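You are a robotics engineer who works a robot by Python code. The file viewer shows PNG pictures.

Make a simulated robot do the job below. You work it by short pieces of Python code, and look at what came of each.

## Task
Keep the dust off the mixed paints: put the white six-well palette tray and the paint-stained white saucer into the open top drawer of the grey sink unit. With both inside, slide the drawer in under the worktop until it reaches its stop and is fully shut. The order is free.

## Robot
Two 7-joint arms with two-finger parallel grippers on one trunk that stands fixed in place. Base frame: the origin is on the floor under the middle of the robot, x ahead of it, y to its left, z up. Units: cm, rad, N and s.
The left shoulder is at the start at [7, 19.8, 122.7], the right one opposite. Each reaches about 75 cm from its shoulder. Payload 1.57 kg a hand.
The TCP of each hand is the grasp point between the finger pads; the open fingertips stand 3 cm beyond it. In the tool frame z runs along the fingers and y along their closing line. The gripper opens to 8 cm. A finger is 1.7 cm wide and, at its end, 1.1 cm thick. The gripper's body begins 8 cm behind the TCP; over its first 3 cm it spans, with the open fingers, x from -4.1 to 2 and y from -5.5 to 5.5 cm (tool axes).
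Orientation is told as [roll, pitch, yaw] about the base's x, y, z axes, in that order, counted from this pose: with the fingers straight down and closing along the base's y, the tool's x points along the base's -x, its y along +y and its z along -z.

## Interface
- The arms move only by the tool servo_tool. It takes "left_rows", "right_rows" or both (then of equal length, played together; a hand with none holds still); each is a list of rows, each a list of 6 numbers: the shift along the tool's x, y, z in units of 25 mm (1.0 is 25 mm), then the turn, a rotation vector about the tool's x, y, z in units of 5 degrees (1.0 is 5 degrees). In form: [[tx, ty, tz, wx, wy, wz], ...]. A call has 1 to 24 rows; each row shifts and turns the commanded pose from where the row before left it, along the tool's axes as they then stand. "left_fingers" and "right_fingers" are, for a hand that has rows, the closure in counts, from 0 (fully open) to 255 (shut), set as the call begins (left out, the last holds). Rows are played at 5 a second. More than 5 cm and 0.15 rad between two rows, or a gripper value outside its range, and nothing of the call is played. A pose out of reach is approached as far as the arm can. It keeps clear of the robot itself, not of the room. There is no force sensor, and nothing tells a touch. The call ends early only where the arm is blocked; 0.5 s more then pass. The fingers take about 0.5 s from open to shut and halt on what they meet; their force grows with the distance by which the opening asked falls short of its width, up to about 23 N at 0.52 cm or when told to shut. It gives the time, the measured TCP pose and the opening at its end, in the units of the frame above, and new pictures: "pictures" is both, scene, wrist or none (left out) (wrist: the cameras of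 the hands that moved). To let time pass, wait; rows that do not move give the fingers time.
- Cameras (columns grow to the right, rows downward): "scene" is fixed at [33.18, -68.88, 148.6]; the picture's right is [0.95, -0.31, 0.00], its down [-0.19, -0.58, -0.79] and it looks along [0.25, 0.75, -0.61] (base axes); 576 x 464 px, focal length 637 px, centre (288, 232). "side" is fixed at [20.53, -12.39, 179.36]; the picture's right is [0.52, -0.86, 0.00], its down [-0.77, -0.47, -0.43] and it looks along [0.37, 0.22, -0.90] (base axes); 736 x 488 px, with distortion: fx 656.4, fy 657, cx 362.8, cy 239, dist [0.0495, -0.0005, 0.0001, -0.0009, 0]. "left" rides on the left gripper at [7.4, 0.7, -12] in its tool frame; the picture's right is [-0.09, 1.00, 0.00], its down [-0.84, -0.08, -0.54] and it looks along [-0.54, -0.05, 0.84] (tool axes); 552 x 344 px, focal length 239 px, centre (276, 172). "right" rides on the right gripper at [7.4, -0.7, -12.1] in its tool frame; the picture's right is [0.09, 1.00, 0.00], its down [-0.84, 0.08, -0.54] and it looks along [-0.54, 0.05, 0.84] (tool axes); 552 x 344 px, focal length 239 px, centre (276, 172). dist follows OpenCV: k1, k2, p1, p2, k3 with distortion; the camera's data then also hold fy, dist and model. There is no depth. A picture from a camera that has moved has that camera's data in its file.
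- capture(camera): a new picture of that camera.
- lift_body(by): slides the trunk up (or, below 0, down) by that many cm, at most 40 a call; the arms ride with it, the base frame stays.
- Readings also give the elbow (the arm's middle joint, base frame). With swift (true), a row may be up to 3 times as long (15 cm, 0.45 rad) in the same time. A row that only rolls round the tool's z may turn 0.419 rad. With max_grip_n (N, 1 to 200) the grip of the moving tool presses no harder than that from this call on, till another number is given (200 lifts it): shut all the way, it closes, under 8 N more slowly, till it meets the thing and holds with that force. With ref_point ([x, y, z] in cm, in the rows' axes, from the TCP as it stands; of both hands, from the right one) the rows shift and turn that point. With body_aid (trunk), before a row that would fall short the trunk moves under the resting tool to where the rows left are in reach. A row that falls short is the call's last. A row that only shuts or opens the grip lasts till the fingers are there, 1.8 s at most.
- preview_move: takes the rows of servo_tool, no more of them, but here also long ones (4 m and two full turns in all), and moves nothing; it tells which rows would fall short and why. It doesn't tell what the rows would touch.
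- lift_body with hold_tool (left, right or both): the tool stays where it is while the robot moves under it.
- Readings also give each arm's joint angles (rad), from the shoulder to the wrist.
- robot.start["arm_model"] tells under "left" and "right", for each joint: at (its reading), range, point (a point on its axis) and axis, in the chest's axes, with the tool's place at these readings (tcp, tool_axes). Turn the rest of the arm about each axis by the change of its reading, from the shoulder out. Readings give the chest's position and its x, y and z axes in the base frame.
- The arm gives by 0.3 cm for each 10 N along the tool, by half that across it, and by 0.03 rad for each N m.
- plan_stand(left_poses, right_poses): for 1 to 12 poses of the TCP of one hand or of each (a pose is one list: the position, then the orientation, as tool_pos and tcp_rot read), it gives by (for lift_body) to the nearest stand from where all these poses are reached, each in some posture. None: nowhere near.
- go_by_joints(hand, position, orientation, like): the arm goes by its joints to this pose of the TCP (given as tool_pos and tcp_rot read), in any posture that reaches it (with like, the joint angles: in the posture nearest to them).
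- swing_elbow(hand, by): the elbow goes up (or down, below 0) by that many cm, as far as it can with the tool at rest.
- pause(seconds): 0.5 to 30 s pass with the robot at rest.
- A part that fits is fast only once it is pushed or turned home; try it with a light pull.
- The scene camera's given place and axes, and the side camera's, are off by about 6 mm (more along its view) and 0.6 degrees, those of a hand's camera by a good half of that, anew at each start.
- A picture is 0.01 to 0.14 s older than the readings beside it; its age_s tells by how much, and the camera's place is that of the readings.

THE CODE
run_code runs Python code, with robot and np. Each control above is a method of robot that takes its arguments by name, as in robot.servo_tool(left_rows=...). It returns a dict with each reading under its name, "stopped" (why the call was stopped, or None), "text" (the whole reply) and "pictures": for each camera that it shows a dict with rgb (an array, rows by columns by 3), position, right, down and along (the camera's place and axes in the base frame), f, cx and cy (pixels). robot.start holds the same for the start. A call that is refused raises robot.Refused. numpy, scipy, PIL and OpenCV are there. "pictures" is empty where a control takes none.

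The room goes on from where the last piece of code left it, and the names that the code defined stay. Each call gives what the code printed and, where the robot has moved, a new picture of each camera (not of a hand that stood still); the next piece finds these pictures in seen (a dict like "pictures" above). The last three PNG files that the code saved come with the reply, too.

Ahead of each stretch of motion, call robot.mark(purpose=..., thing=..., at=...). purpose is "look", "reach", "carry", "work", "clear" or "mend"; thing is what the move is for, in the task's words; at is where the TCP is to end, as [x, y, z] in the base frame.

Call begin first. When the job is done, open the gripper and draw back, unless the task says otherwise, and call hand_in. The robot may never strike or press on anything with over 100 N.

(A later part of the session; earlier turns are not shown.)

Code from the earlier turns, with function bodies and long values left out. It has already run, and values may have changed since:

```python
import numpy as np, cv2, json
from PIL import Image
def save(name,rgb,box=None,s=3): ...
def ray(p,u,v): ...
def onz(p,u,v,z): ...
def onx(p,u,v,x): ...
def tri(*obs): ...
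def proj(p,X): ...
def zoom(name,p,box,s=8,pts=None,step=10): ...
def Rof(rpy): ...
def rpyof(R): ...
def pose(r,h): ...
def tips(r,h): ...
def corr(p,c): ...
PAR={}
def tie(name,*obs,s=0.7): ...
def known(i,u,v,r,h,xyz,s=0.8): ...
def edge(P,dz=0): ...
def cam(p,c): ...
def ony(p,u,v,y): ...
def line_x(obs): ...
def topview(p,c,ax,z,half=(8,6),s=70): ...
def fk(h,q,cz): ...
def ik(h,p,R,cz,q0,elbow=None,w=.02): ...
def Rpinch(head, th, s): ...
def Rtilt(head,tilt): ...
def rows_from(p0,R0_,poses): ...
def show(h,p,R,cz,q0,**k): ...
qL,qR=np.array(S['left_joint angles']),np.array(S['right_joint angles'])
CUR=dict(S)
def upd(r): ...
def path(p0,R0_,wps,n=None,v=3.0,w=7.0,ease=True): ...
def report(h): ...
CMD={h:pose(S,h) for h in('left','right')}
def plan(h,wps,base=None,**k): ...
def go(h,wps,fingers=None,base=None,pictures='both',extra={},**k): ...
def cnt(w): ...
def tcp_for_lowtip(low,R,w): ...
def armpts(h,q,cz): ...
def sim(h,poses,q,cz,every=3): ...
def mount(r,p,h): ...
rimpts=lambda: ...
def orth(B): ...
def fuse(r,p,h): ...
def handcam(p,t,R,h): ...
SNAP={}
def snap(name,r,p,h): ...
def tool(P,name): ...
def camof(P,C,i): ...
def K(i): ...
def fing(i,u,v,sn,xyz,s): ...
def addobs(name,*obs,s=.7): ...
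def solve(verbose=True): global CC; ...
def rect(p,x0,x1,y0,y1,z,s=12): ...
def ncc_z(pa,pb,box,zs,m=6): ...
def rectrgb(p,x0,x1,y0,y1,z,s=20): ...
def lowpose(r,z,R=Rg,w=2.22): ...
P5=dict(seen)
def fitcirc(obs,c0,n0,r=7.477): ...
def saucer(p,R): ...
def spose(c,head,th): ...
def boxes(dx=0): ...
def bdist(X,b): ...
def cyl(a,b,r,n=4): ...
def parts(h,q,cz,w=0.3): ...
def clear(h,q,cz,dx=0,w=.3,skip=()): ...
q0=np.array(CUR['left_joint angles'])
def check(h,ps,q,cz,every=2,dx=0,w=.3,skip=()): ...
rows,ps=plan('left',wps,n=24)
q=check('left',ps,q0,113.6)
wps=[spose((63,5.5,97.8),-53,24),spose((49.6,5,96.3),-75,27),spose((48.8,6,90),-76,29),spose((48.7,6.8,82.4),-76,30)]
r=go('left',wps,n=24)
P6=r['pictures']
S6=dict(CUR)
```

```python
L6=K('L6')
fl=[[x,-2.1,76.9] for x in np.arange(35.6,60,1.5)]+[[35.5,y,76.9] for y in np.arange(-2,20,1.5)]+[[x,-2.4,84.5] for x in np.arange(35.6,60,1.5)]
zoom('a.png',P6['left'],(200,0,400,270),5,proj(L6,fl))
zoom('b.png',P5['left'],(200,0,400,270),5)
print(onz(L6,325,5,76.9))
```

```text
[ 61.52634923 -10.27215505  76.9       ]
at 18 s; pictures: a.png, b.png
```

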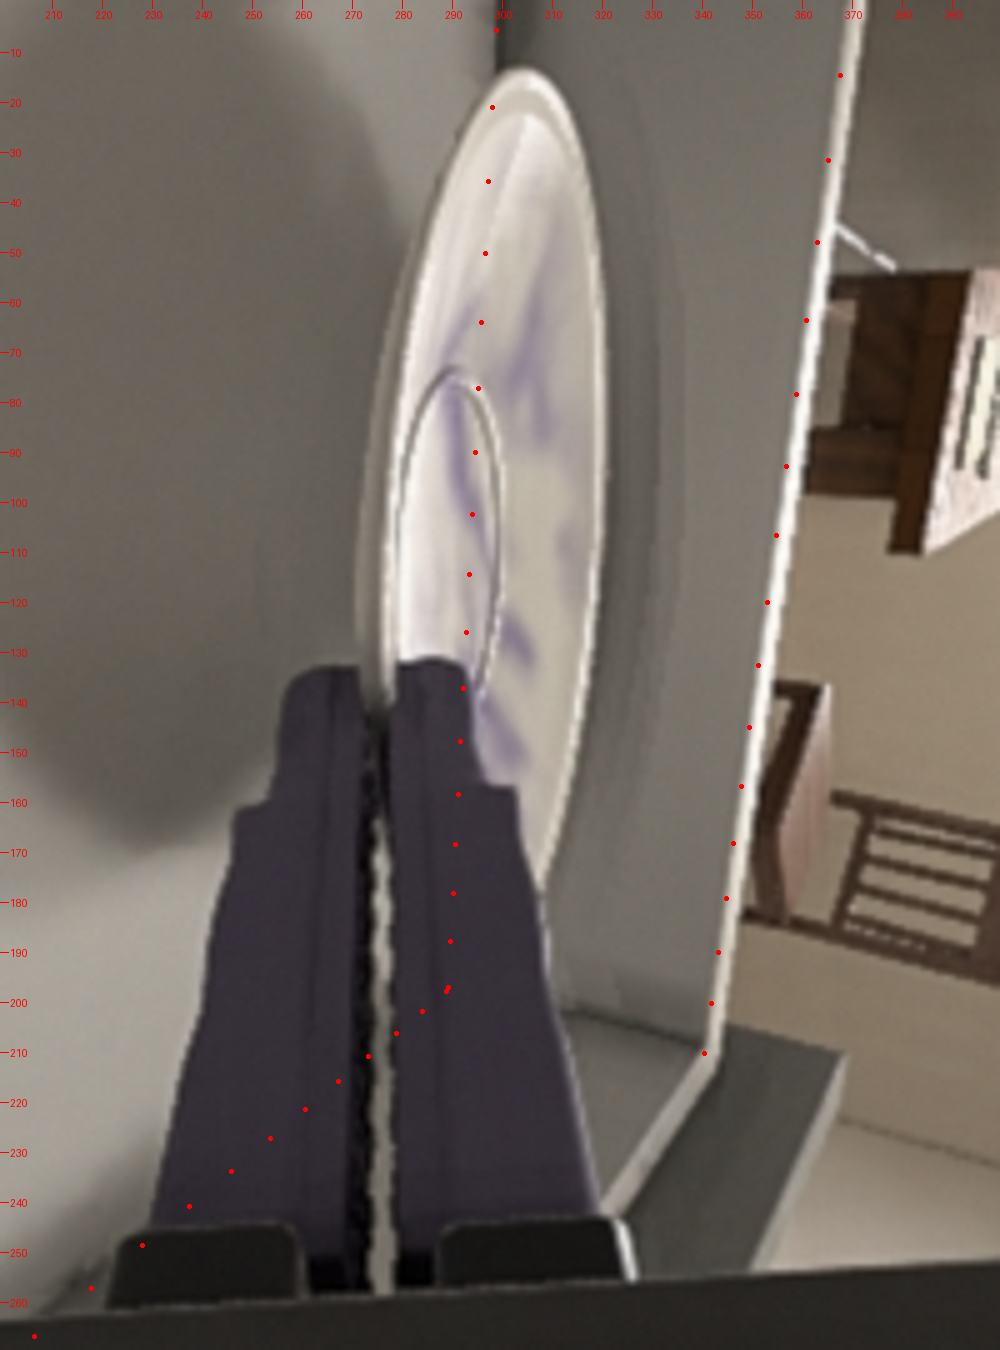

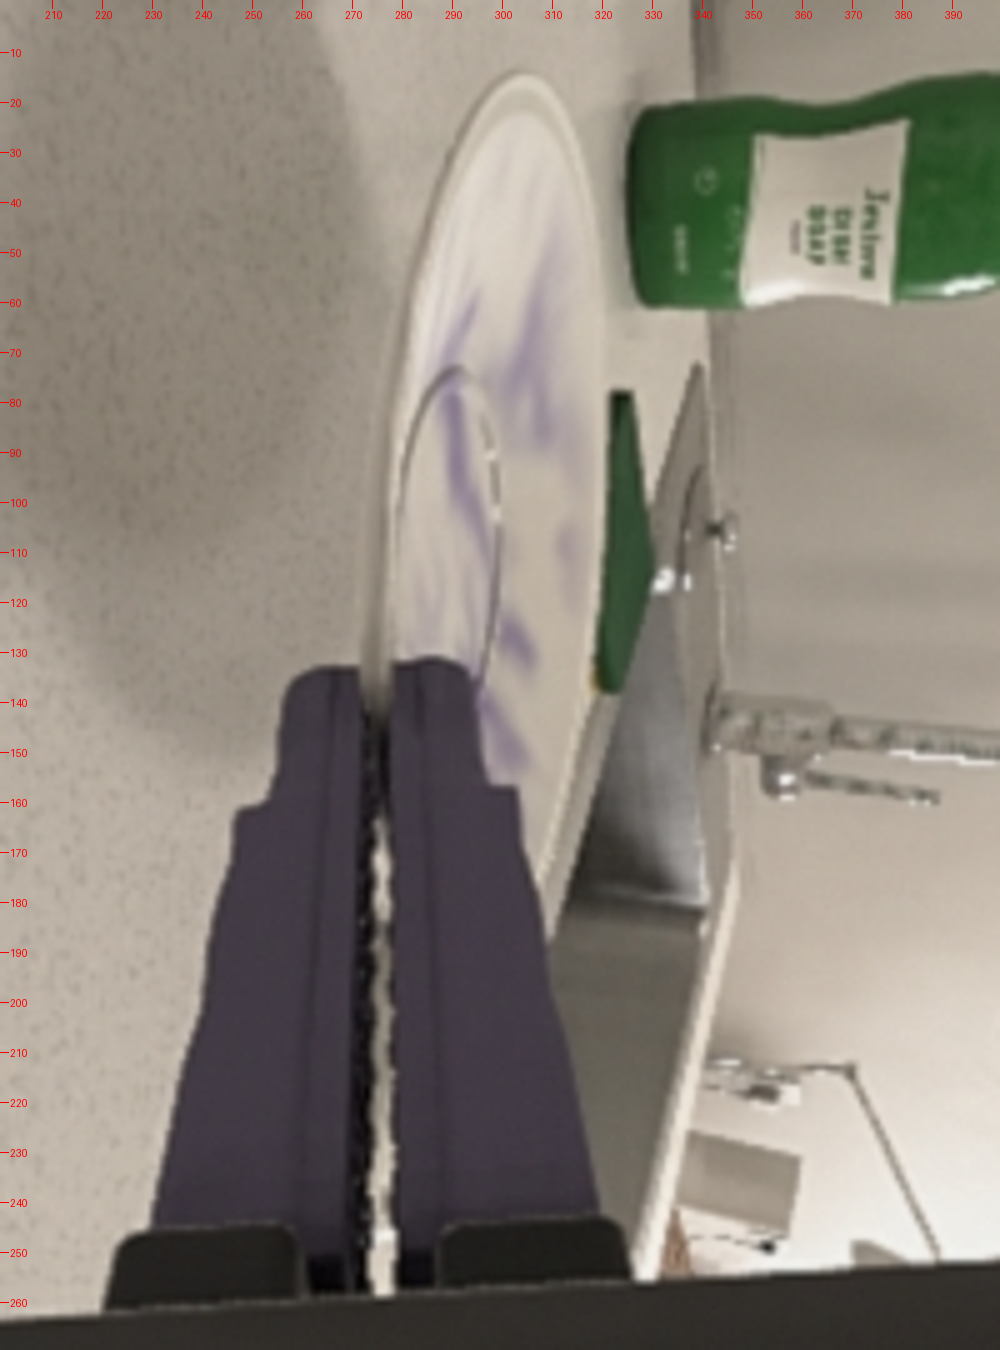

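```python
off=SNAP['L6'][0]-CMD['left'][0];print(off)
e=spose((48.7,6.8,79.40-.6*off[2]),-76,28)
robot.mark(purpose='carry',thing='paint-stained white saucer',at=[float(v) for v in e[0]])
r=go('left',[e],n=7)
P7=r['pictures'];S7=dict(CUR);print(snap('L7',S7,P7['left'],'left'));print(saucer(*SNAP['L7']))
print(clear('left',np.array(CUR['left_joint angles']),113.6))
zoom('a.png',P7['left'],(200,0,400,270),5)
```

```text
[ 0.24317708 -0.11389256 -0.12057738]
left tcp [46.64 15.06 81.01] tip [47.28 12.49 79.61] rot [1.084, 0.004, -2.9] w 0.22 q [0.621, 1.077, -0.963, 1.642, 2.265, -0.826, -3.011] elbow [16.4, 40.71, 103.27] chest [0.22, 0.06, 113.9] t 20.3 stopped None
 err [-0.05  0.01 -0.1 ] [-0.05 -0.25 -0.16]
[46.75811895 15.04760444 80.9090288 ]
(array([48.75417161,  6.78500442, 79.29511568]), np.float64(7.770195089836993), np.float64(76.78444120063037))
elbow-wall 3.6, fore-wall 4.9, wrist-fwall 3.7, body-floor 2.9, cam-top 4.4, fing-floor 1.6
at 20 s; pictures: scene, left, side, a.png
```

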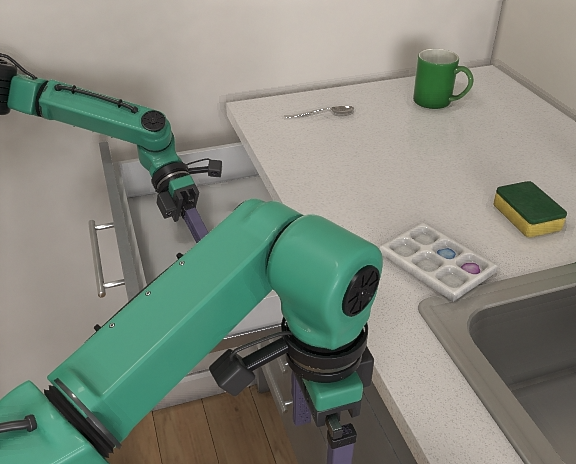

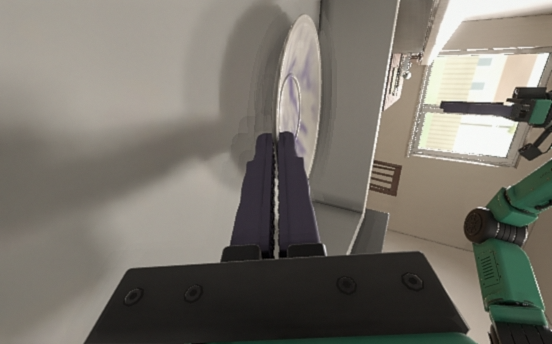

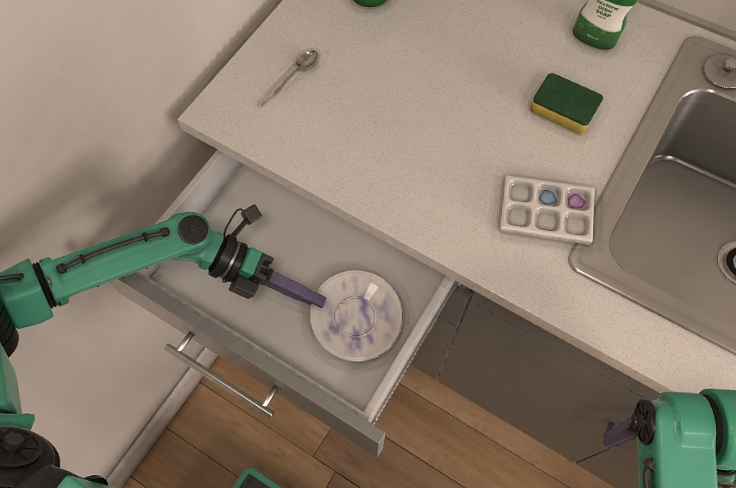

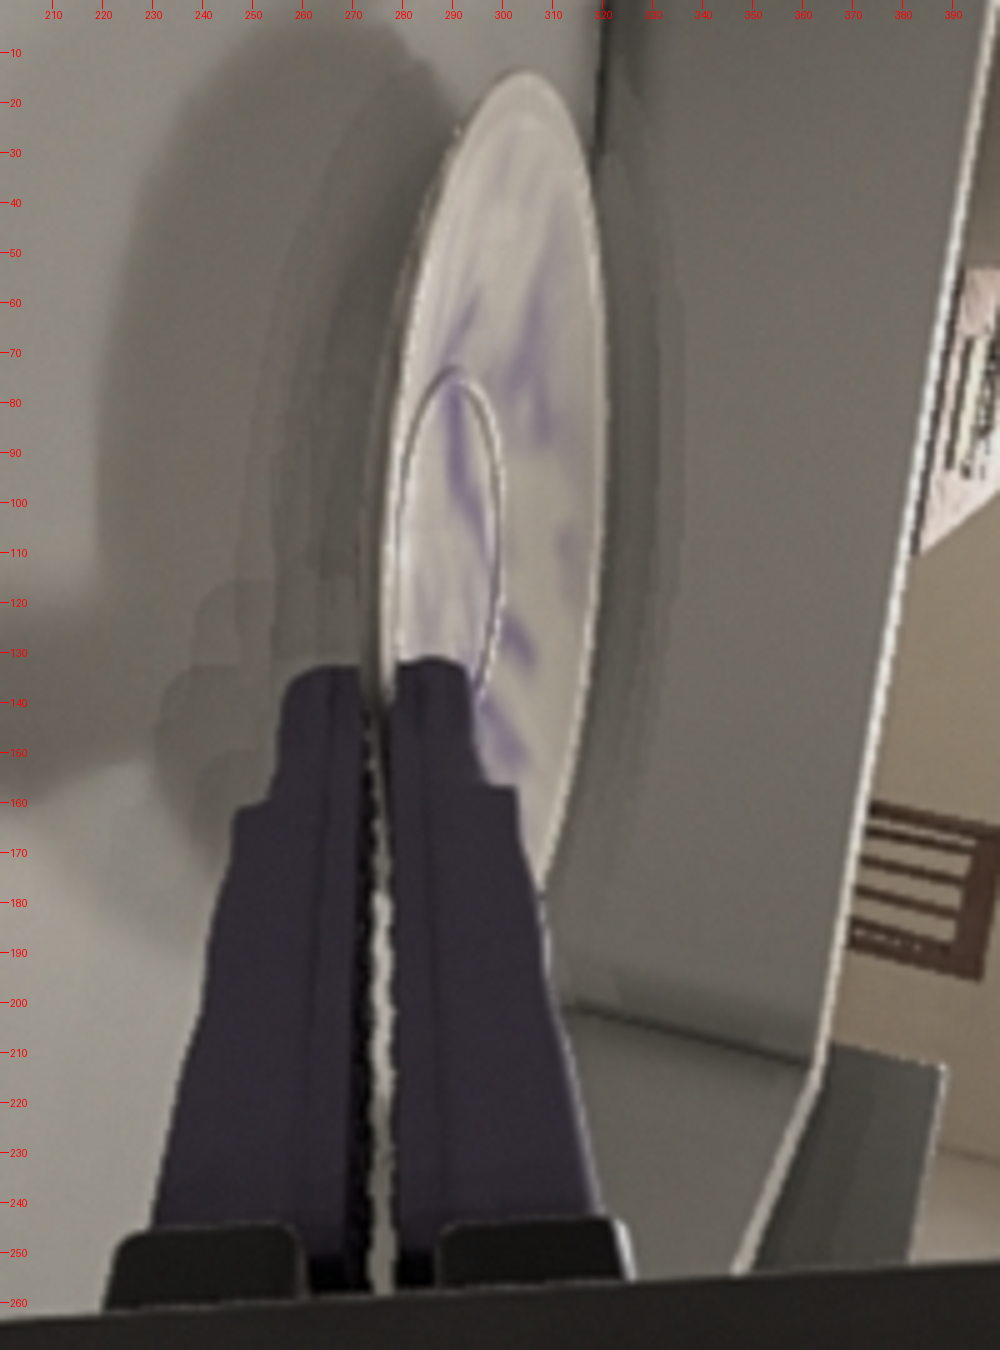

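```python
p,R=CMD['left'];h2=np.array([np.cos(np.radians(-76)),np.sin(np.radians(-76)),0])
p1=p+[0,0,-.35];p2=p1-h2*2.2+[0,0,.25];R2=Rpinch(-75,29.5,1)
robot.mark(purpose='clear',thing='paint-stained white saucer',at=[float(v) for v in p2])
ps=[(p+[0,0,-.2],R),(p1,R),(p1,R)]+path(p1,R,[(p2,R2)],n=4)
rows=rows_from(p,R,ps);pv=robot.preview_move(left_rows=rows)['text'];print(pv)
assert 'every row' in pv
r=upd(robot.servo_tool(left_rows=rows,left_fingers=cnt(2.6),pictures='both'));CMD['left']=ps[-1];report('left')
P8=r['pictures'];S8=dict(CUR);print(snap('L8',S8,P8['left'],'left'))
zoom('a.png',P8['left'],(200,0,400,270),5)
print(clear('left',np.array(CUR['left_joint angles']),113.6,w=2.6))
p,R=CMD['left']
wpsPark=[(p+[.6,-.2,7],Rpinch(-73,31,1)),(np.array([50,18,98]),Rpinch(-58,32,1)),(np.array([62,30,112]),Rpinch(-8,30,1))]
rows,ps=plan('left',wpsPark,v=3.5)
q=check('left',ps,np.array(CUR['left_joint angles']),113.6,w=2.6)
```

```text
every row is in reach
left tcp [46.16 17.05 81.05] tip [46.85 14.52 79.59] rot [1.064, 0.004, -2.879] w 2.63 q [0.595, 1.133, -0.941, 1.66, 2.285, -0.831, -3.021] elbow [15.29, 41.65, 104.57] chest [0.18, 0.07, 113.9] t 22.0 stopped None
[46.20072511 17.08589293 81.01323952]
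elbow-wall 2.9, fore-wall 4.1, wrist-fwall 3.2, body-floor 3.2, cam-top 5.1, fing-floor 0.6
0 [ 0.61  1.15 -0.94  1.68  2.27 -0.83 -2.98] 0.0 [ 15.4  41.6 104.5] elbow-wall 2.7, fore-wall 3.9, wrist-front 3.5, body-fwall 3.8, cam-top 5.0, fing-floor 1.2
2 [ 0.66  1.23 -0.94  1.8   2.24 -0.81 -2.84] 0.0 [ 14.8  42.5 106.4] elbow-wall 2.0, fore-wall 3.0, wrist-front 5.7, body-front 5.4, cam-top 5.3, fing-floor 5.0
4 [ 0.75  1.34 -0.91  1.98  2.16 -0.74 -2.57] 0.0 [ 13.6  43.6 109.2] elbow-wall 1.1, fore-wall 2.0, wrist-front 9.9, body-front 9.0, cam-top 7.3, fing-top 8.8
6 [ 0.85  1.4  -0.89  2.08  2.   -0.7  -2.22] 0.0 [ 13.   44.  110.8] elbow-wall 0.9, fore-wall 1.7, wrist-wall 10.9, body-top 13.5, cam-top 11.8, fing-top 8.0
8 [ 0.92  1.43 -0.88  2.16  1.71 -0.65 -1.79] 0.0 [ 12.6  44.2 111.6] elbow-wall 0.8, fore-wall 1.6, wrist-wall 11.6, body-top 15.5, cam-wall 13.8, fing-top 8.8
10 [ 0.97  1.4  -0.86  2.15  1.42 -0.7  -1.42] 0.0 [ 13.3  44.  111.6] elbow-wall 0.8, fore-wall 1.8, wrist-wall 12.1, body-top 17.7, cam-wall 12.2, fing-top 11.4
12 [ 1.04  1.32 -0.85  2.07  1.2  -0.83 -1.17] 0.0 [ 15.1  43.4 111.1] elbow-wall 1.2, fore-wall 2.3, wrist-wall 12.1, body-wall 17.8, cam-wall 10.4, fing-top 14.6
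14 [ 1.11  1.21 -0.86  1.94  1.04 -0.95 -1.03] 0.0 [ 17.5  42.4 110.6] elbow-wall 2.1, fore-wall 3.2, wrist-wall 11.7, body-wall 16.4, cam-wall 8.7, fing-top 16.8
16 [ 1.14  1.17 -0.87  1.88  0.98 -0.99 -1.  ] 0.0 [ 18.5  41.9 110.4] elbow-wall 2.5, fore-wall 3.7, wrist-wall 11.5, body-wall 15.8, cam-wall 8.0, fing-top 17.5
at 22 s; pictures: scene, left, side, a.png
```

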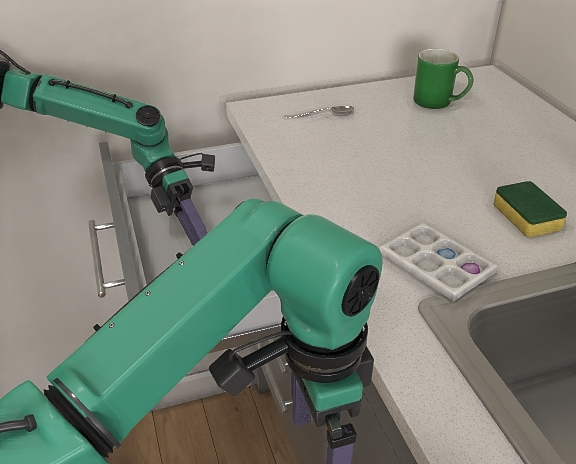

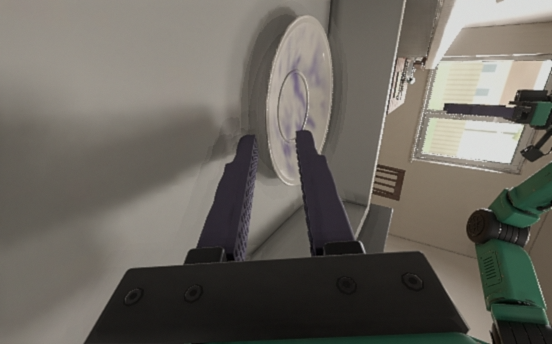

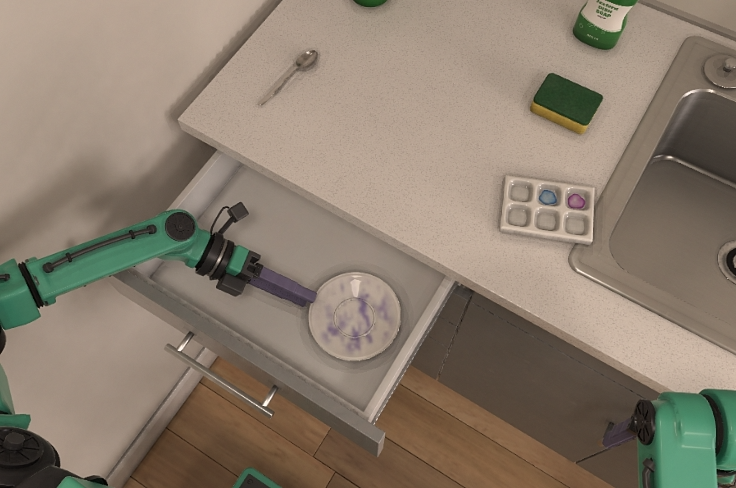

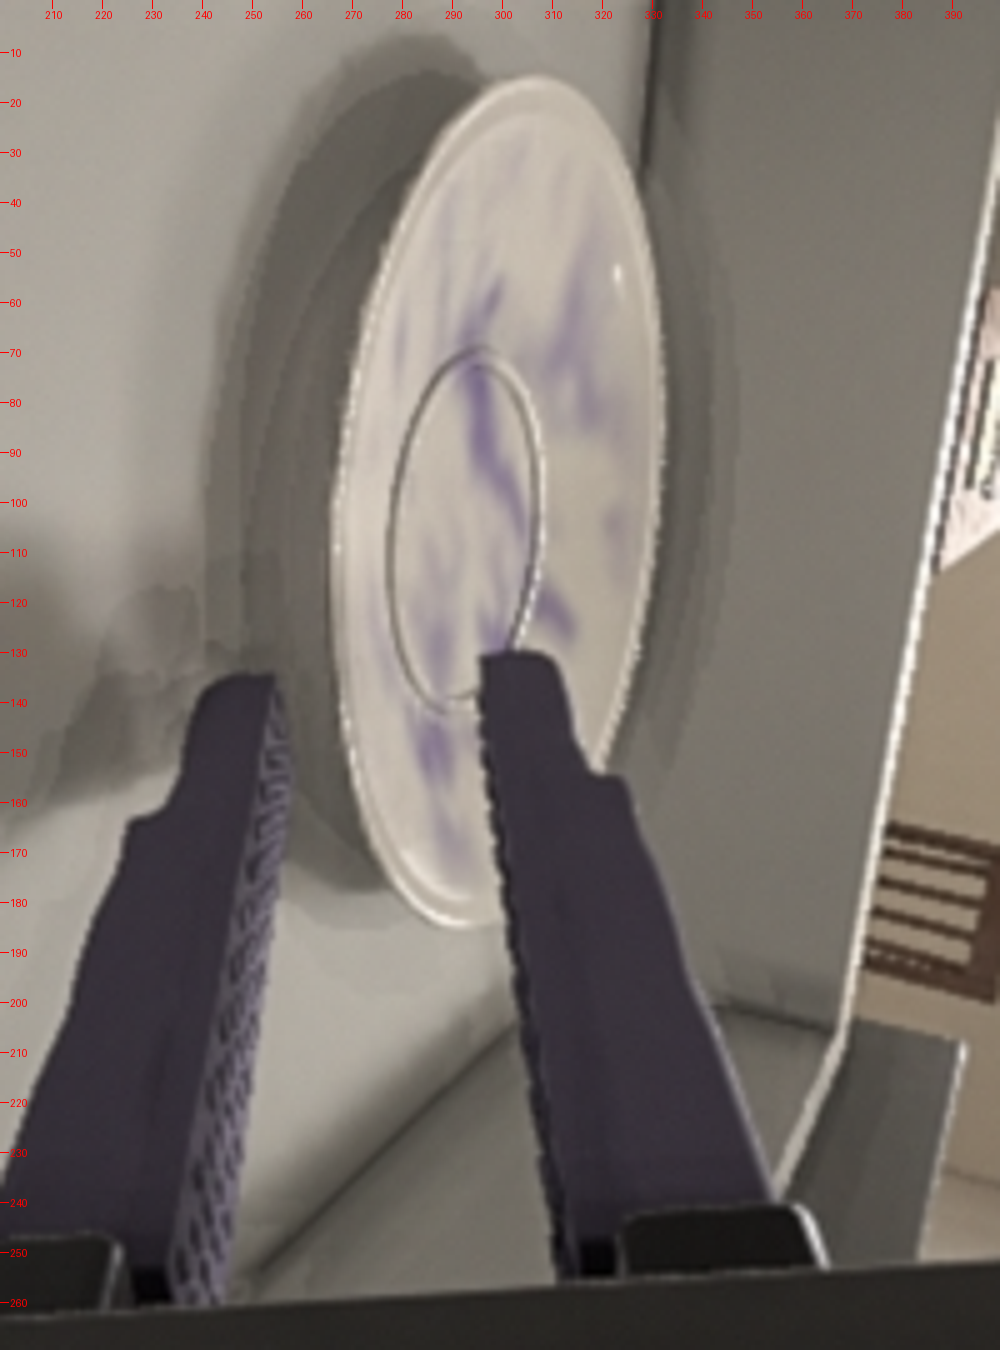

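```python
p,R=CMD['left']
wpsPark=[(p+[.2,0,3.5],Rpinch(-75,31,1)),(np.array([49.5,14,90.5]),Rpinch(-72,32,1)),(np.array([57,15,100]),Rpinch(-50,31,1)),(np.array([66,29,112]),Rpinch(-8,30,1))]
rows,ps=plan('left',wpsPark,v=3.5)
q=check('left',ps,np.array(CUR['left_joint angles']),113.6,w=2.6,every=3)
robot.mark(purpose='clear',thing='paint-stained white saucer',at=[66,29,112])
r=go('left',wpsPark,v=3.5,pictures='none')
```

```text
0 [ 0.61  1.15 -0.94  1.68  2.27 -0.84 -2.98] 0.0 [ 15.4  41.6 104.6] elbow-wall 2.7, fore-wall 3.9, wrist-front 3.6, body-fwall 3.9, cam-top 5.0, fing-floor 1.2
3 [ 0.75  1.2  -0.95  1.85  2.14 -0.81 -2.67] 0.0 [ 15.8  42.3 106.6] elbow-wall 2.2, fore-wall 3.4, wrist-front 8.6, body-front 7.8, cam-top 4.3, fing-floor 7.5
6 [ 0.93  1.18 -0.98  1.93  1.85 -0.72 -2.16] 0.0 [ 17.4  41.9 107.9] elbow-wall 2.6, fore-wall 3.8, wrist-top 12.1, body-top 9.2, cam-top 8.8, fing-top 3.9
9 [ 1.07  1.12 -1.01  1.94  1.4  -0.71 -1.56] 0.0 [ 19.2  41.2 108.7] elbow-wall 3.2, fore-wall 4.7, wrist-wall 15.9, body-top 12.2, cam-top 15.3, fing-top 7.9
12 [ 1.17  1.06 -0.99  1.85  1.1  -0.85 -1.19] 0.0 [ 20.8  40.4 109.5] elbow-wall 3.9, fore-wall 5.3, wrist-wall 15.1, body-top 16.9, cam-wall 13.5, fing-top 13.6
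15 [ 1.26  1.02 -0.98  1.69  0.97 -0.97 -1.05] 0.0 [ 21.9  39.8 110.5] elbow-wall 4.4, fore-wall 5.8, wrist-wall 12.7, body-wall 17.2, cam-wall 9.4, fing-top 17.2
16 [ 1.27  1.01 -0.98  1.68  0.96 -0.98 -1.05] 0.0 [ 22.   39.7 110.6] elbow-wall 4.5, fore-wall 5.9, wrist-wall 12.5, body-wall 16.8, cam-wall 9.0, fing-top 17.5
left tcp [ 66.    28.84 111.94] tip [ 68.58  28.48 110.46] rot [1.054, 0.0, -1.709] w 2.63 q [1.288, 1.028, -1.005, 1.698, 0.958, -0.962, -1.019] elbow [21.63, 40.01, 110.94] chest [0.29, -0.06, 113.44] t 25.8 stopped None
 err [ 0.   -0.16 -0.06] [-0.05 -0.39  0.08]
at 26 s; pictures: scene, left, side
```

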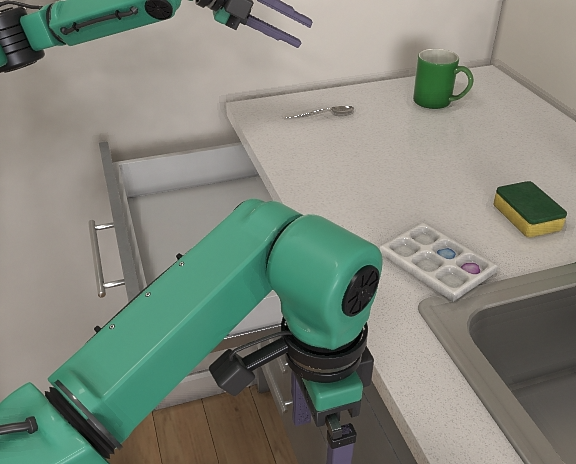

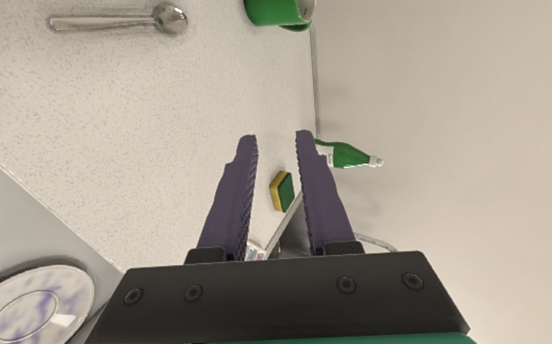

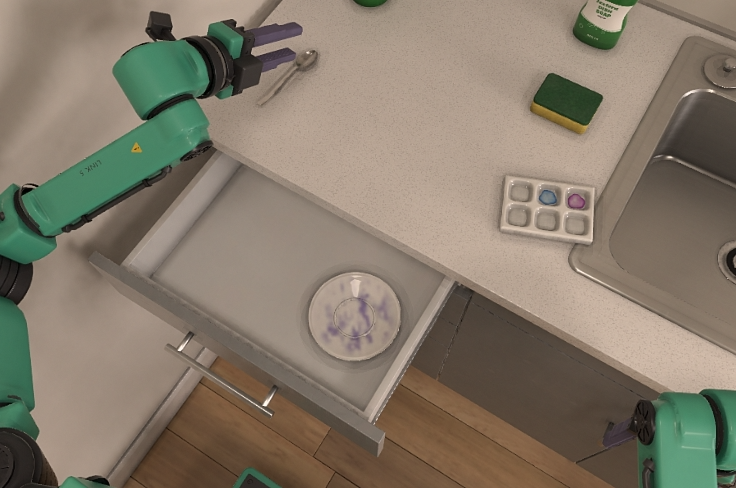

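```python
PC=np.mean([PAR[n] for n in('pFL','pFR','pNR','pNL')],0);A=(PAR['pFR']+PAR['pNR']-PAR['pFL']-PAR['pNL'])/2;Bv=(PAR['pFL']+PAR['pFR']-PAR['pNL']-PAR['pNR'])/2
pa=A/np.linalg.norm(A);pb=Bv-pa*(Bv@pa);pb/=np.linalg.norm(pb);pn=np.cross(pa,pb);print(PC,pa,pb,pn)
def Rpal(t):
    t=np.radians(t);z=pb*np.sin(t)-pn*np.cos(t);y=-pa;return np.array([np.cross(y,z),y,z]).T
CMD['right']=tool(PAR,'R2')
for t in(31,33,35):
    R=Rpal(t);tip=PC-1.1*pb-.15*pn;print(t,end=' ');show('right',tip-3*R[:,2],R,113.6,qR)
    print(robot.preview_move(right_rows=rows_from(*CMD['right'],[(tip-3*R[:,2],R)]))['text'])
Rq=Rpal(34);tip=PC-2.6*pb+4*pn;preR=tip-3*Rq[:,2]
wps=[(np.array([57,-26,101.]),Rtilt(10,17)),(preR,Rq)]
rows,ps=plan('right',wps);q=check('right',ps,np.array(CUR['right_joint angles']),113.6,every=3,w=7.2)
robot.mark(purpose='reach',thing='white six-well palette tray',at=[float(v) for v in preR])
r=go('right',wps,fingers=cnt(7.0))
P9=r['pictures'];S9=dict(CUR);print(snap('R9',S9,P9['right'],'right'))
zoom('a.png',P9['right'],(130,60,430,260),5,proj(K('R9'),[PAR[n] for n in('pFL','pFR','pNR','pNL','blue','pink')]))
```

```text
[ 74.4342689  -11.15509814  92.30103555] [ 0.35932587 -0.93281225  0.02731698] [ 0.93321182  0.35914727 -0.01135493] [7.81201566e-04 2.95726527e-02 9.99562328e-01]
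31 [ 1.56  0.03 -1.6   0.4   1.56 -1.02  0.01] err 0.11 elbow [ 32.1 -17.9 113.3] wrist [ 61.8 -15.4 112.9]
every row is in reach
33 [ 1.44  0.15 -1.28  0.65  1.19 -1.07  0.12] err 0.0 elbow [ 32.  -21.1 111.1] wrist [ 61.2 -15.7 112.4]
every row is in reach
35 [ 1.39  0.22 -1.25  0.79  1.12 -1.06  0.18] err 0.0 elbow [ 31.8 -22.9 110.1] wrist [ 60.6 -15.9 112. ]
every row is in reach
0 [ 1.16  1.14 -0.94  1.71  1.43 -1.84  0.5 ] 0.0 [ 19.2 -41.6 110.2] elbow-front 34.5, fore-top 26.3, wrist-top 19.2, body-top 15.4, cam-top 23.5, fing-top 10.4
3 [ 1.23  1.01 -0.94  1.69  1.36 -1.81  0.5 ] 0.0 [ 21.9 -39.9 110.2] elbow-front 33.7, fore-top 27.9, wrist-top 21.4, body-top 17.3, cam-top 23.0, fing-top 7.7
6 [ 1.29  0.85 -0.97  1.61  1.25 -1.7   0.47] 0.0 [ 25.  -37.1 110.1] elbow-front 32.2, fore-top 27.7, wrist-top 22.0, body-top 17.9, cam-top 21.2, fing-top 7.0
9 [ 1.33  0.65 -1.03  1.44  1.15 -1.55  0.41] 0.0 [ 28.1 -33.2 110. ] elbow-front 29.1, fore-top 25.5, wrist-top 19.9, body-top 16.6, cam-top 18.2, fing-top 6.9
12 [ 1.37  0.43 -1.1   1.16  1.07 -1.35  0.3 ] 0.0 [ 30.6 -28.2 110.3] elbow-front 25.6, fore-top 22.7, wrist-top 17.5, body-top 14.9, cam-top 13.9, fing-top 5.9
15 [ 1.4   0.29 -1.14  0.94  1.06 -1.21  0.21] 0.0 [ 31.6 -24.6 110.7] elbow-front 23.8, fore-top 20.9, wrist-top 15.8, body-top 13.4, cam-top 11.5, fing-top 4.8
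right tcp [ 70.45 -12.26  98.78] tip [ 72.01 -11.72  96.27] rot [-0.03, -0.581, 0.388] w 7.0 q [1.388, 0.291, -1.107, 0.967, 1.035, -1.23, 0.216] elbow [31.33, -25.1, 110.42] chest [0.41, 0.16, 113.65] t 30.0 stopped None
 err [ 0.    0.24 -0.05] [0.1  0.09 0.22]
[ 70.4896192  -12.18092851  98.83235993]
at 30 s; pictures: scene, right, side, a.png
```

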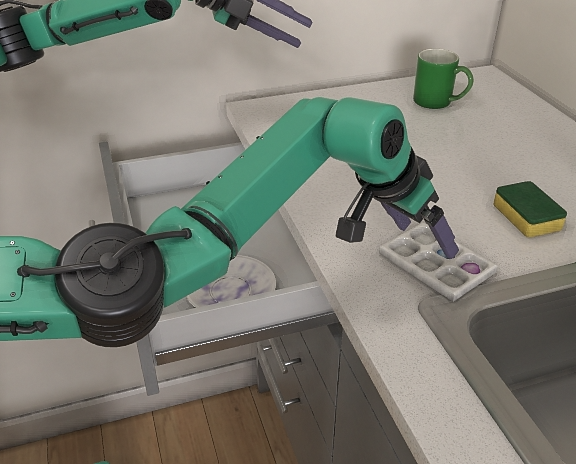

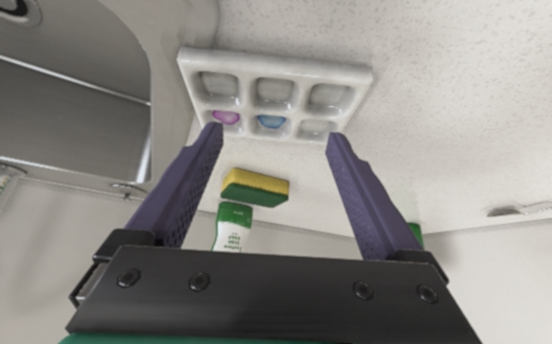

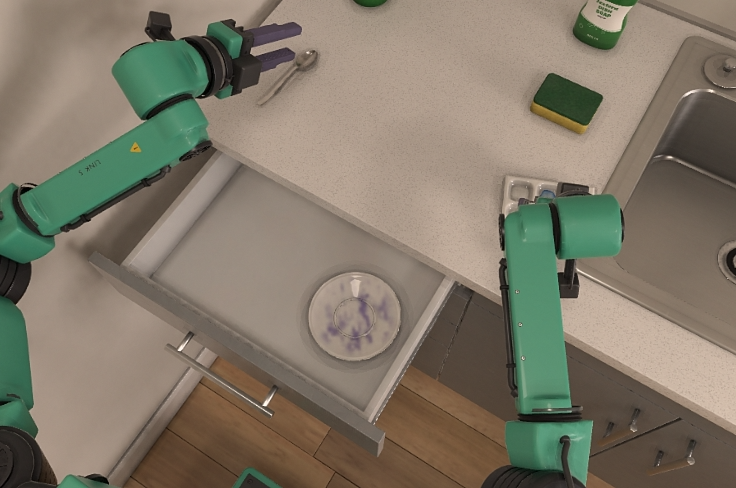

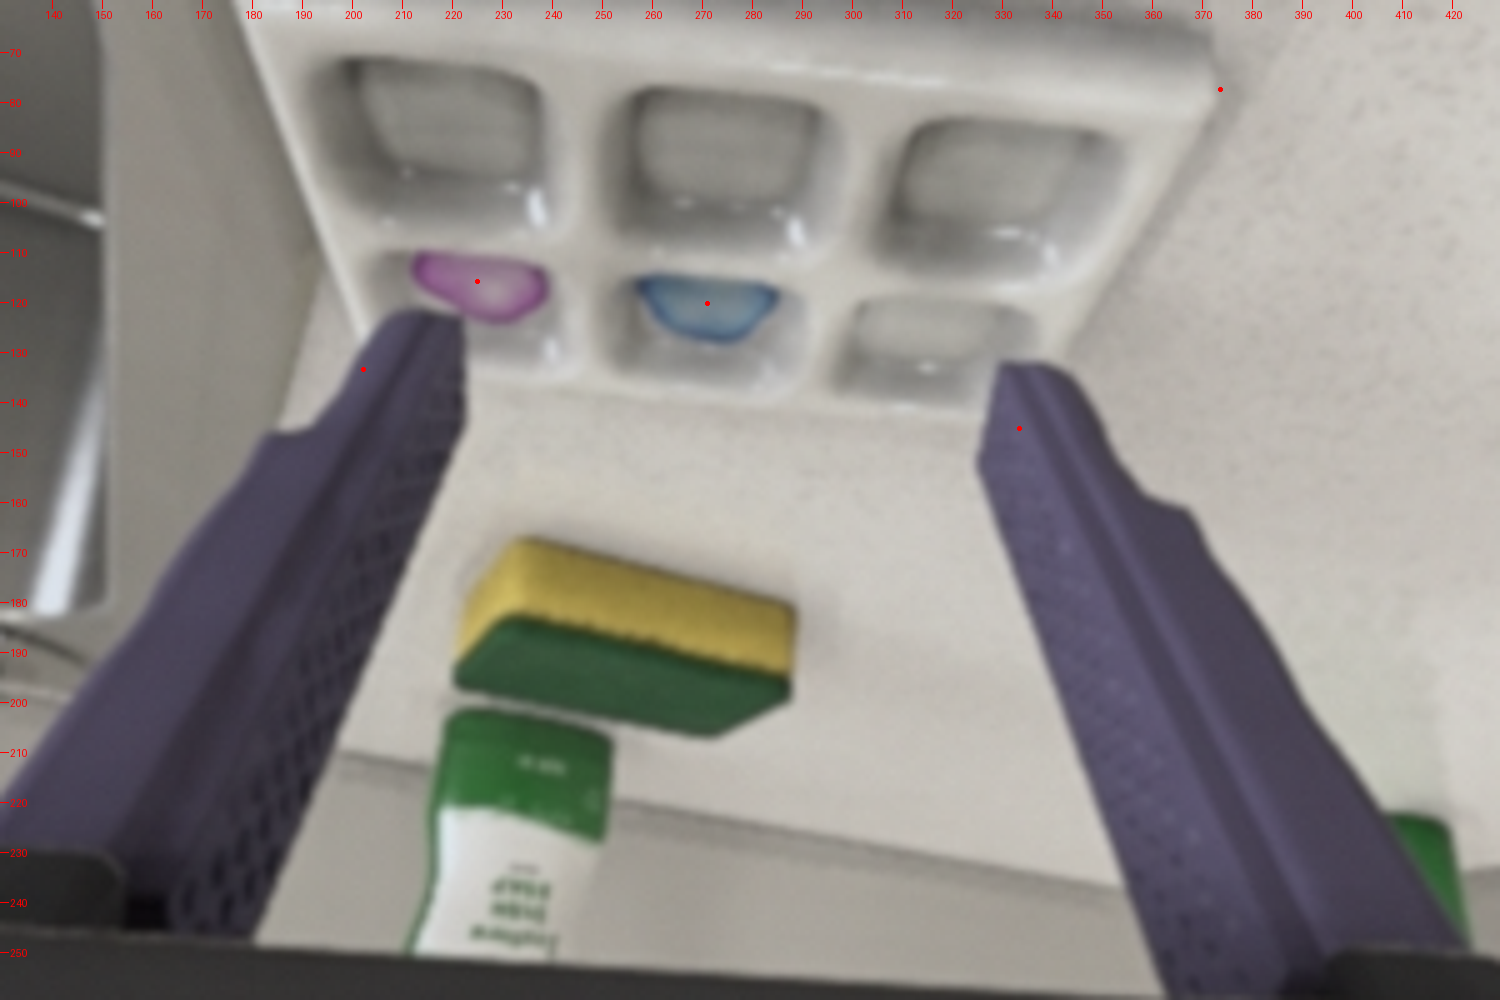

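```python
def palview(p,d,half=(7.5,5.5),s=64):
    U,V=np.meshgrid(np.arange(-half[0],half[0],1/s),np.arange(half[1],-half[1],-1/s))
    X=PC-d*pn+U[...,None]*pa+V[...,None]*pb
    uv=proj(p,X.reshape(-1,3)).reshape(U.shape+(2,)).astype(np.float32)
    im=cv2.remap(np.asarray(p['rgb']).astype(np.uint8),uv[...,0],uv[...,1],cv2.INTER_CUBIC).astype(float)
    lo,hi=np.percentile(im,[3,99]);im=np.clip((im-lo)/(hi-lo)*255,0,255).astype(np.uint8)
    for k in range(-int(half[0]),int(half[0])+1):
        for m in range(-int(half[1]),int(half[1])+1):
            cv2.circle(im,(int((k+half[0])*s),int((half[1]-m)*s)),3 if k==0 or m==0 else 2,(255,0,0),-1)
    return im
Image.fromarray(np.vstack([np.hstack([palview(K('R9'),d),palview(K('sd'),d)]) for d in(0,.7)])).save('a.png')
zoom('b.png',P9['right'],(165,35,385,155),7)
for n in('blue','pink'): print(n,np.array([pa,pb,pn])@(PAR[n]-PC))
```

```text
blue [-0.03665632  2.06918725 -0.56587836]
pink [ 4.16339788  2.05712632 -0.59179949]
at 30 s; pictures: a.png, b.png
```

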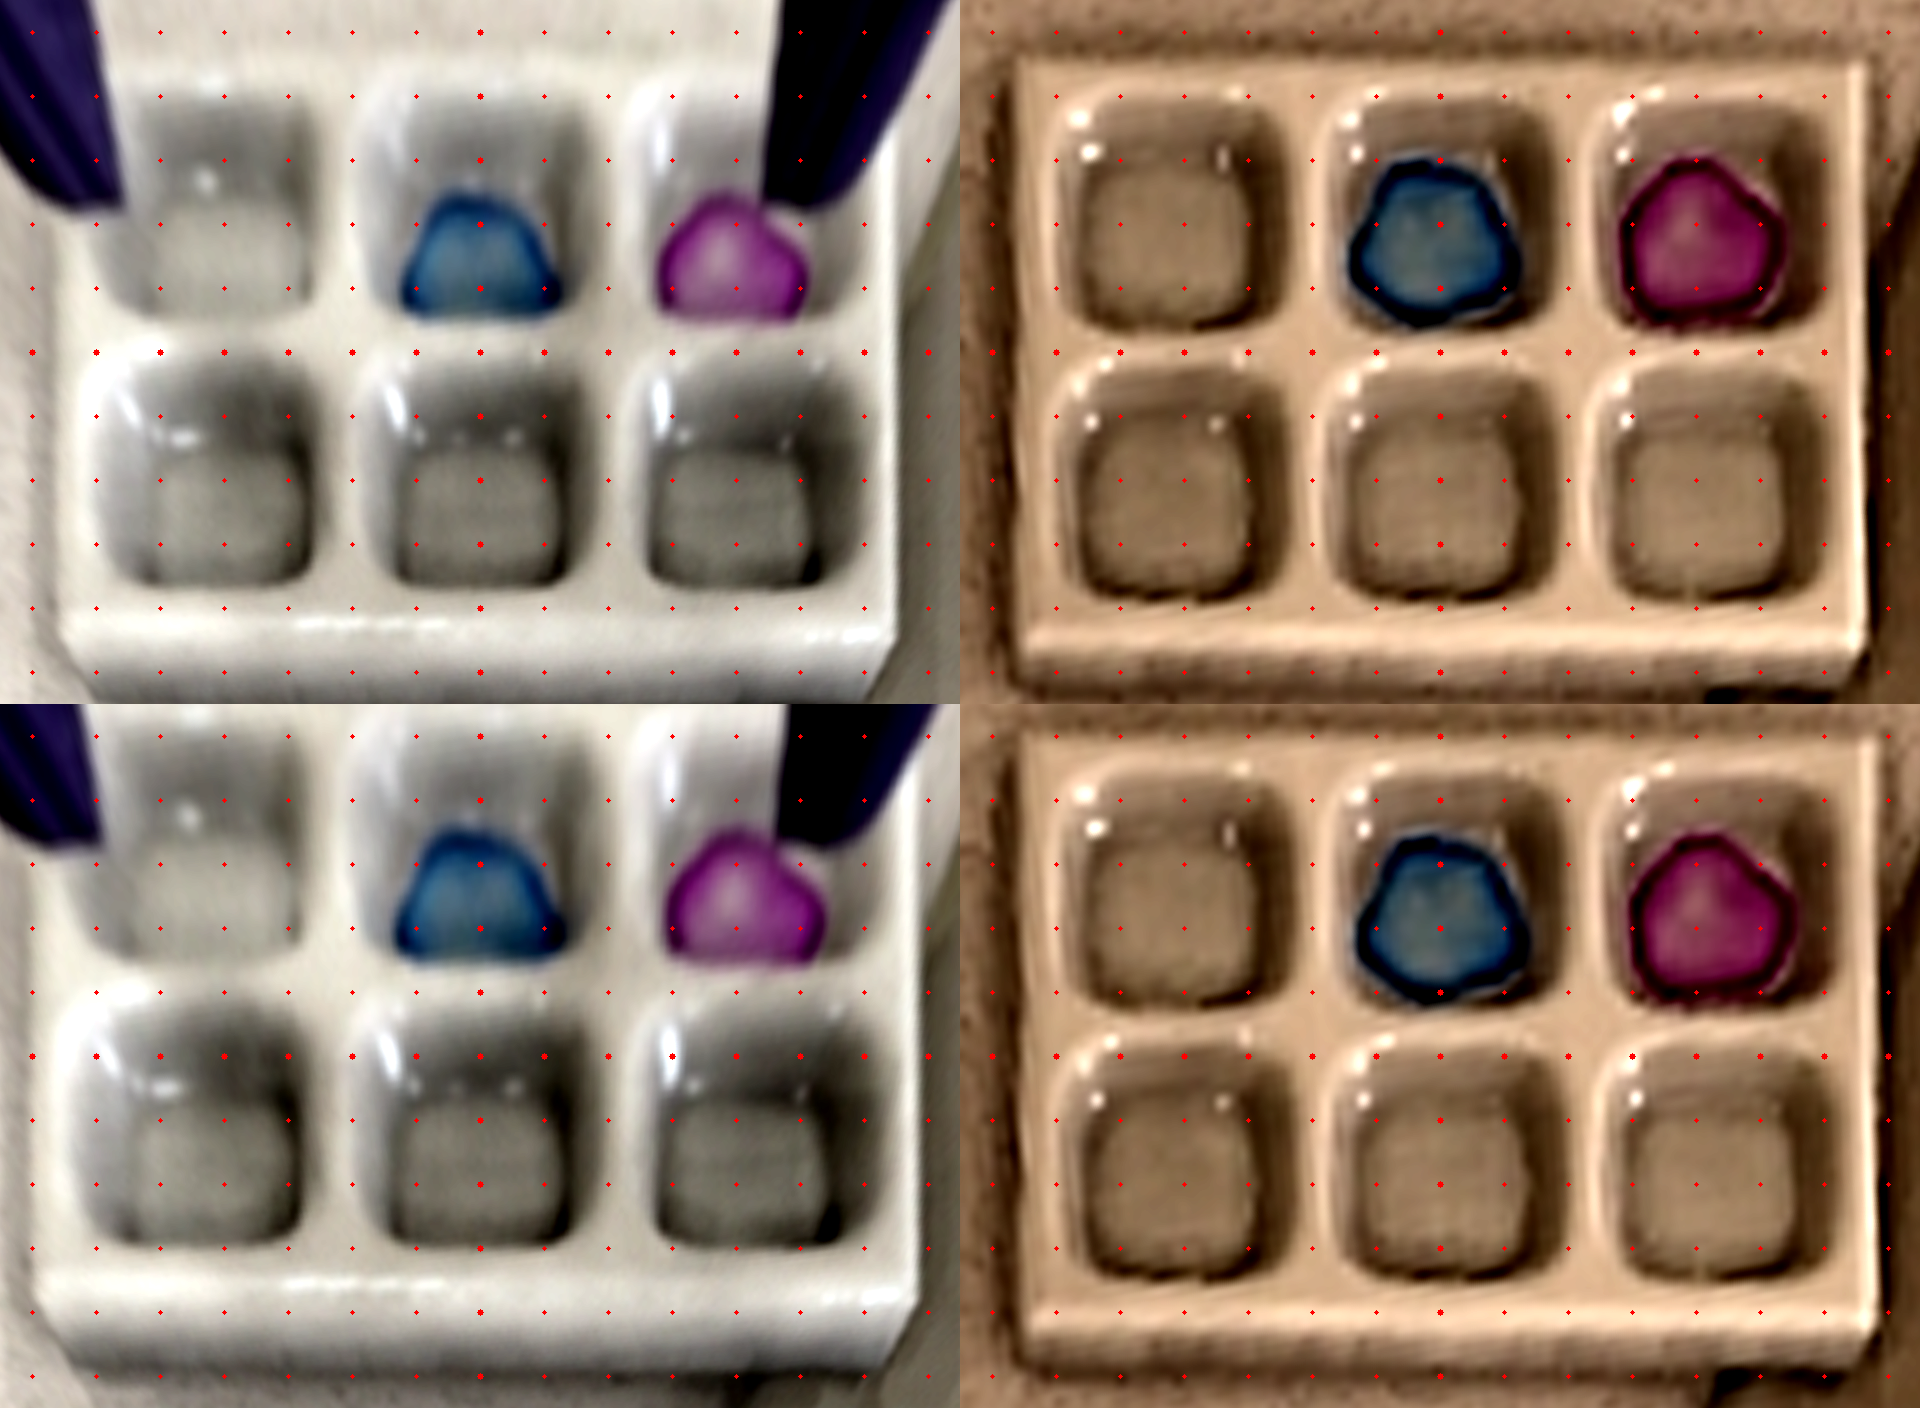

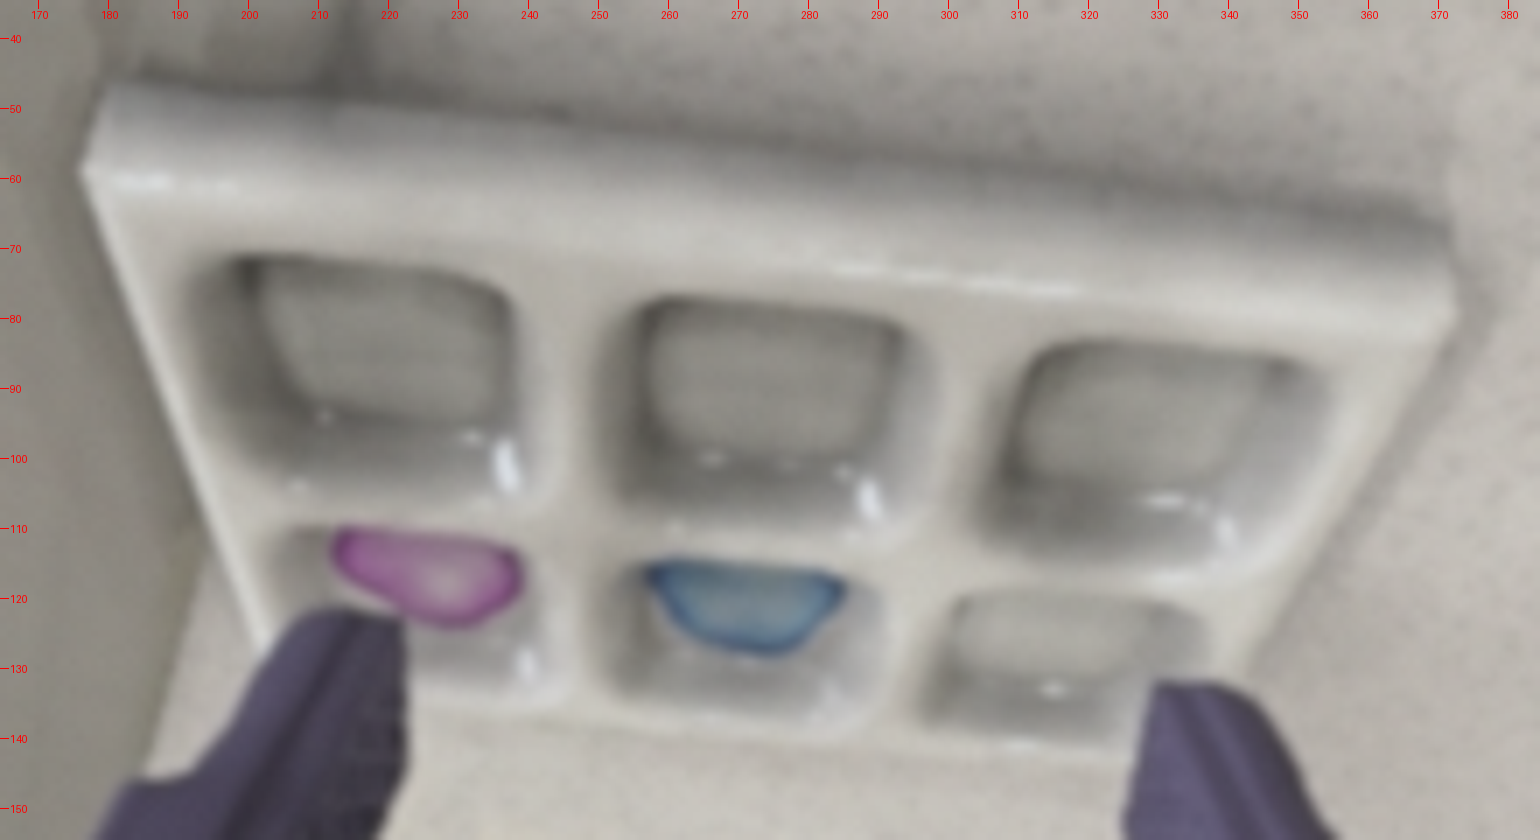

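```python
CMD['right']=tool(PAR,'R9')
Rq=Rpal(33)
def palpose(b,n,R=Rq): return (PC+b*pb+n*pn-3*R[:,2],R)
gR=palpose(-1.08,-.11)[0]
robot.mark(purpose='reach',thing='white six-well palette tray',at=[float(v) for v in gR])
r=go('right',[palpose(-1.35,1.1),palpose(-1.08,-.11)],n=8)
P10=r['pictures'];S10=dict(CUR);t=snap('R10',S10,P10['right'],'right');R=SNAP['R10'][1]
print(np.array([pa,pb,pn])@(t+3*R[:,2]-PC))
zoom('a.png',P10['right'],(140,70,410,210),6,proj(K('R10'),[PAR[n] for n in('pFL','pFR','pNR','pNL','blue','pink')]))
zoom('b.png',P10['scene'],(370,200,510,315),9)
```

```text
right tcp [ 71.86 -12.28  94.84] tip [ 73.38 -11.76  92.31] rot [-0.03, -0.566, 0.384] w 7.0 q [1.379, 0.178, -1.134, 0.73, 1.049, -1.126, 0.126] elbow [31.73, -21.92, 110.13] chest [0.42, 0.18, 113.65] t 32.2 stopped None
 err [-0.04 -0.22  0.1 ] [ 0.14 -0.04  0.02]
[ 0.05114685 -1.24180427 -0.0730511 ]
at 32 s; pictures: scene, right, side, a.png, b.png
```

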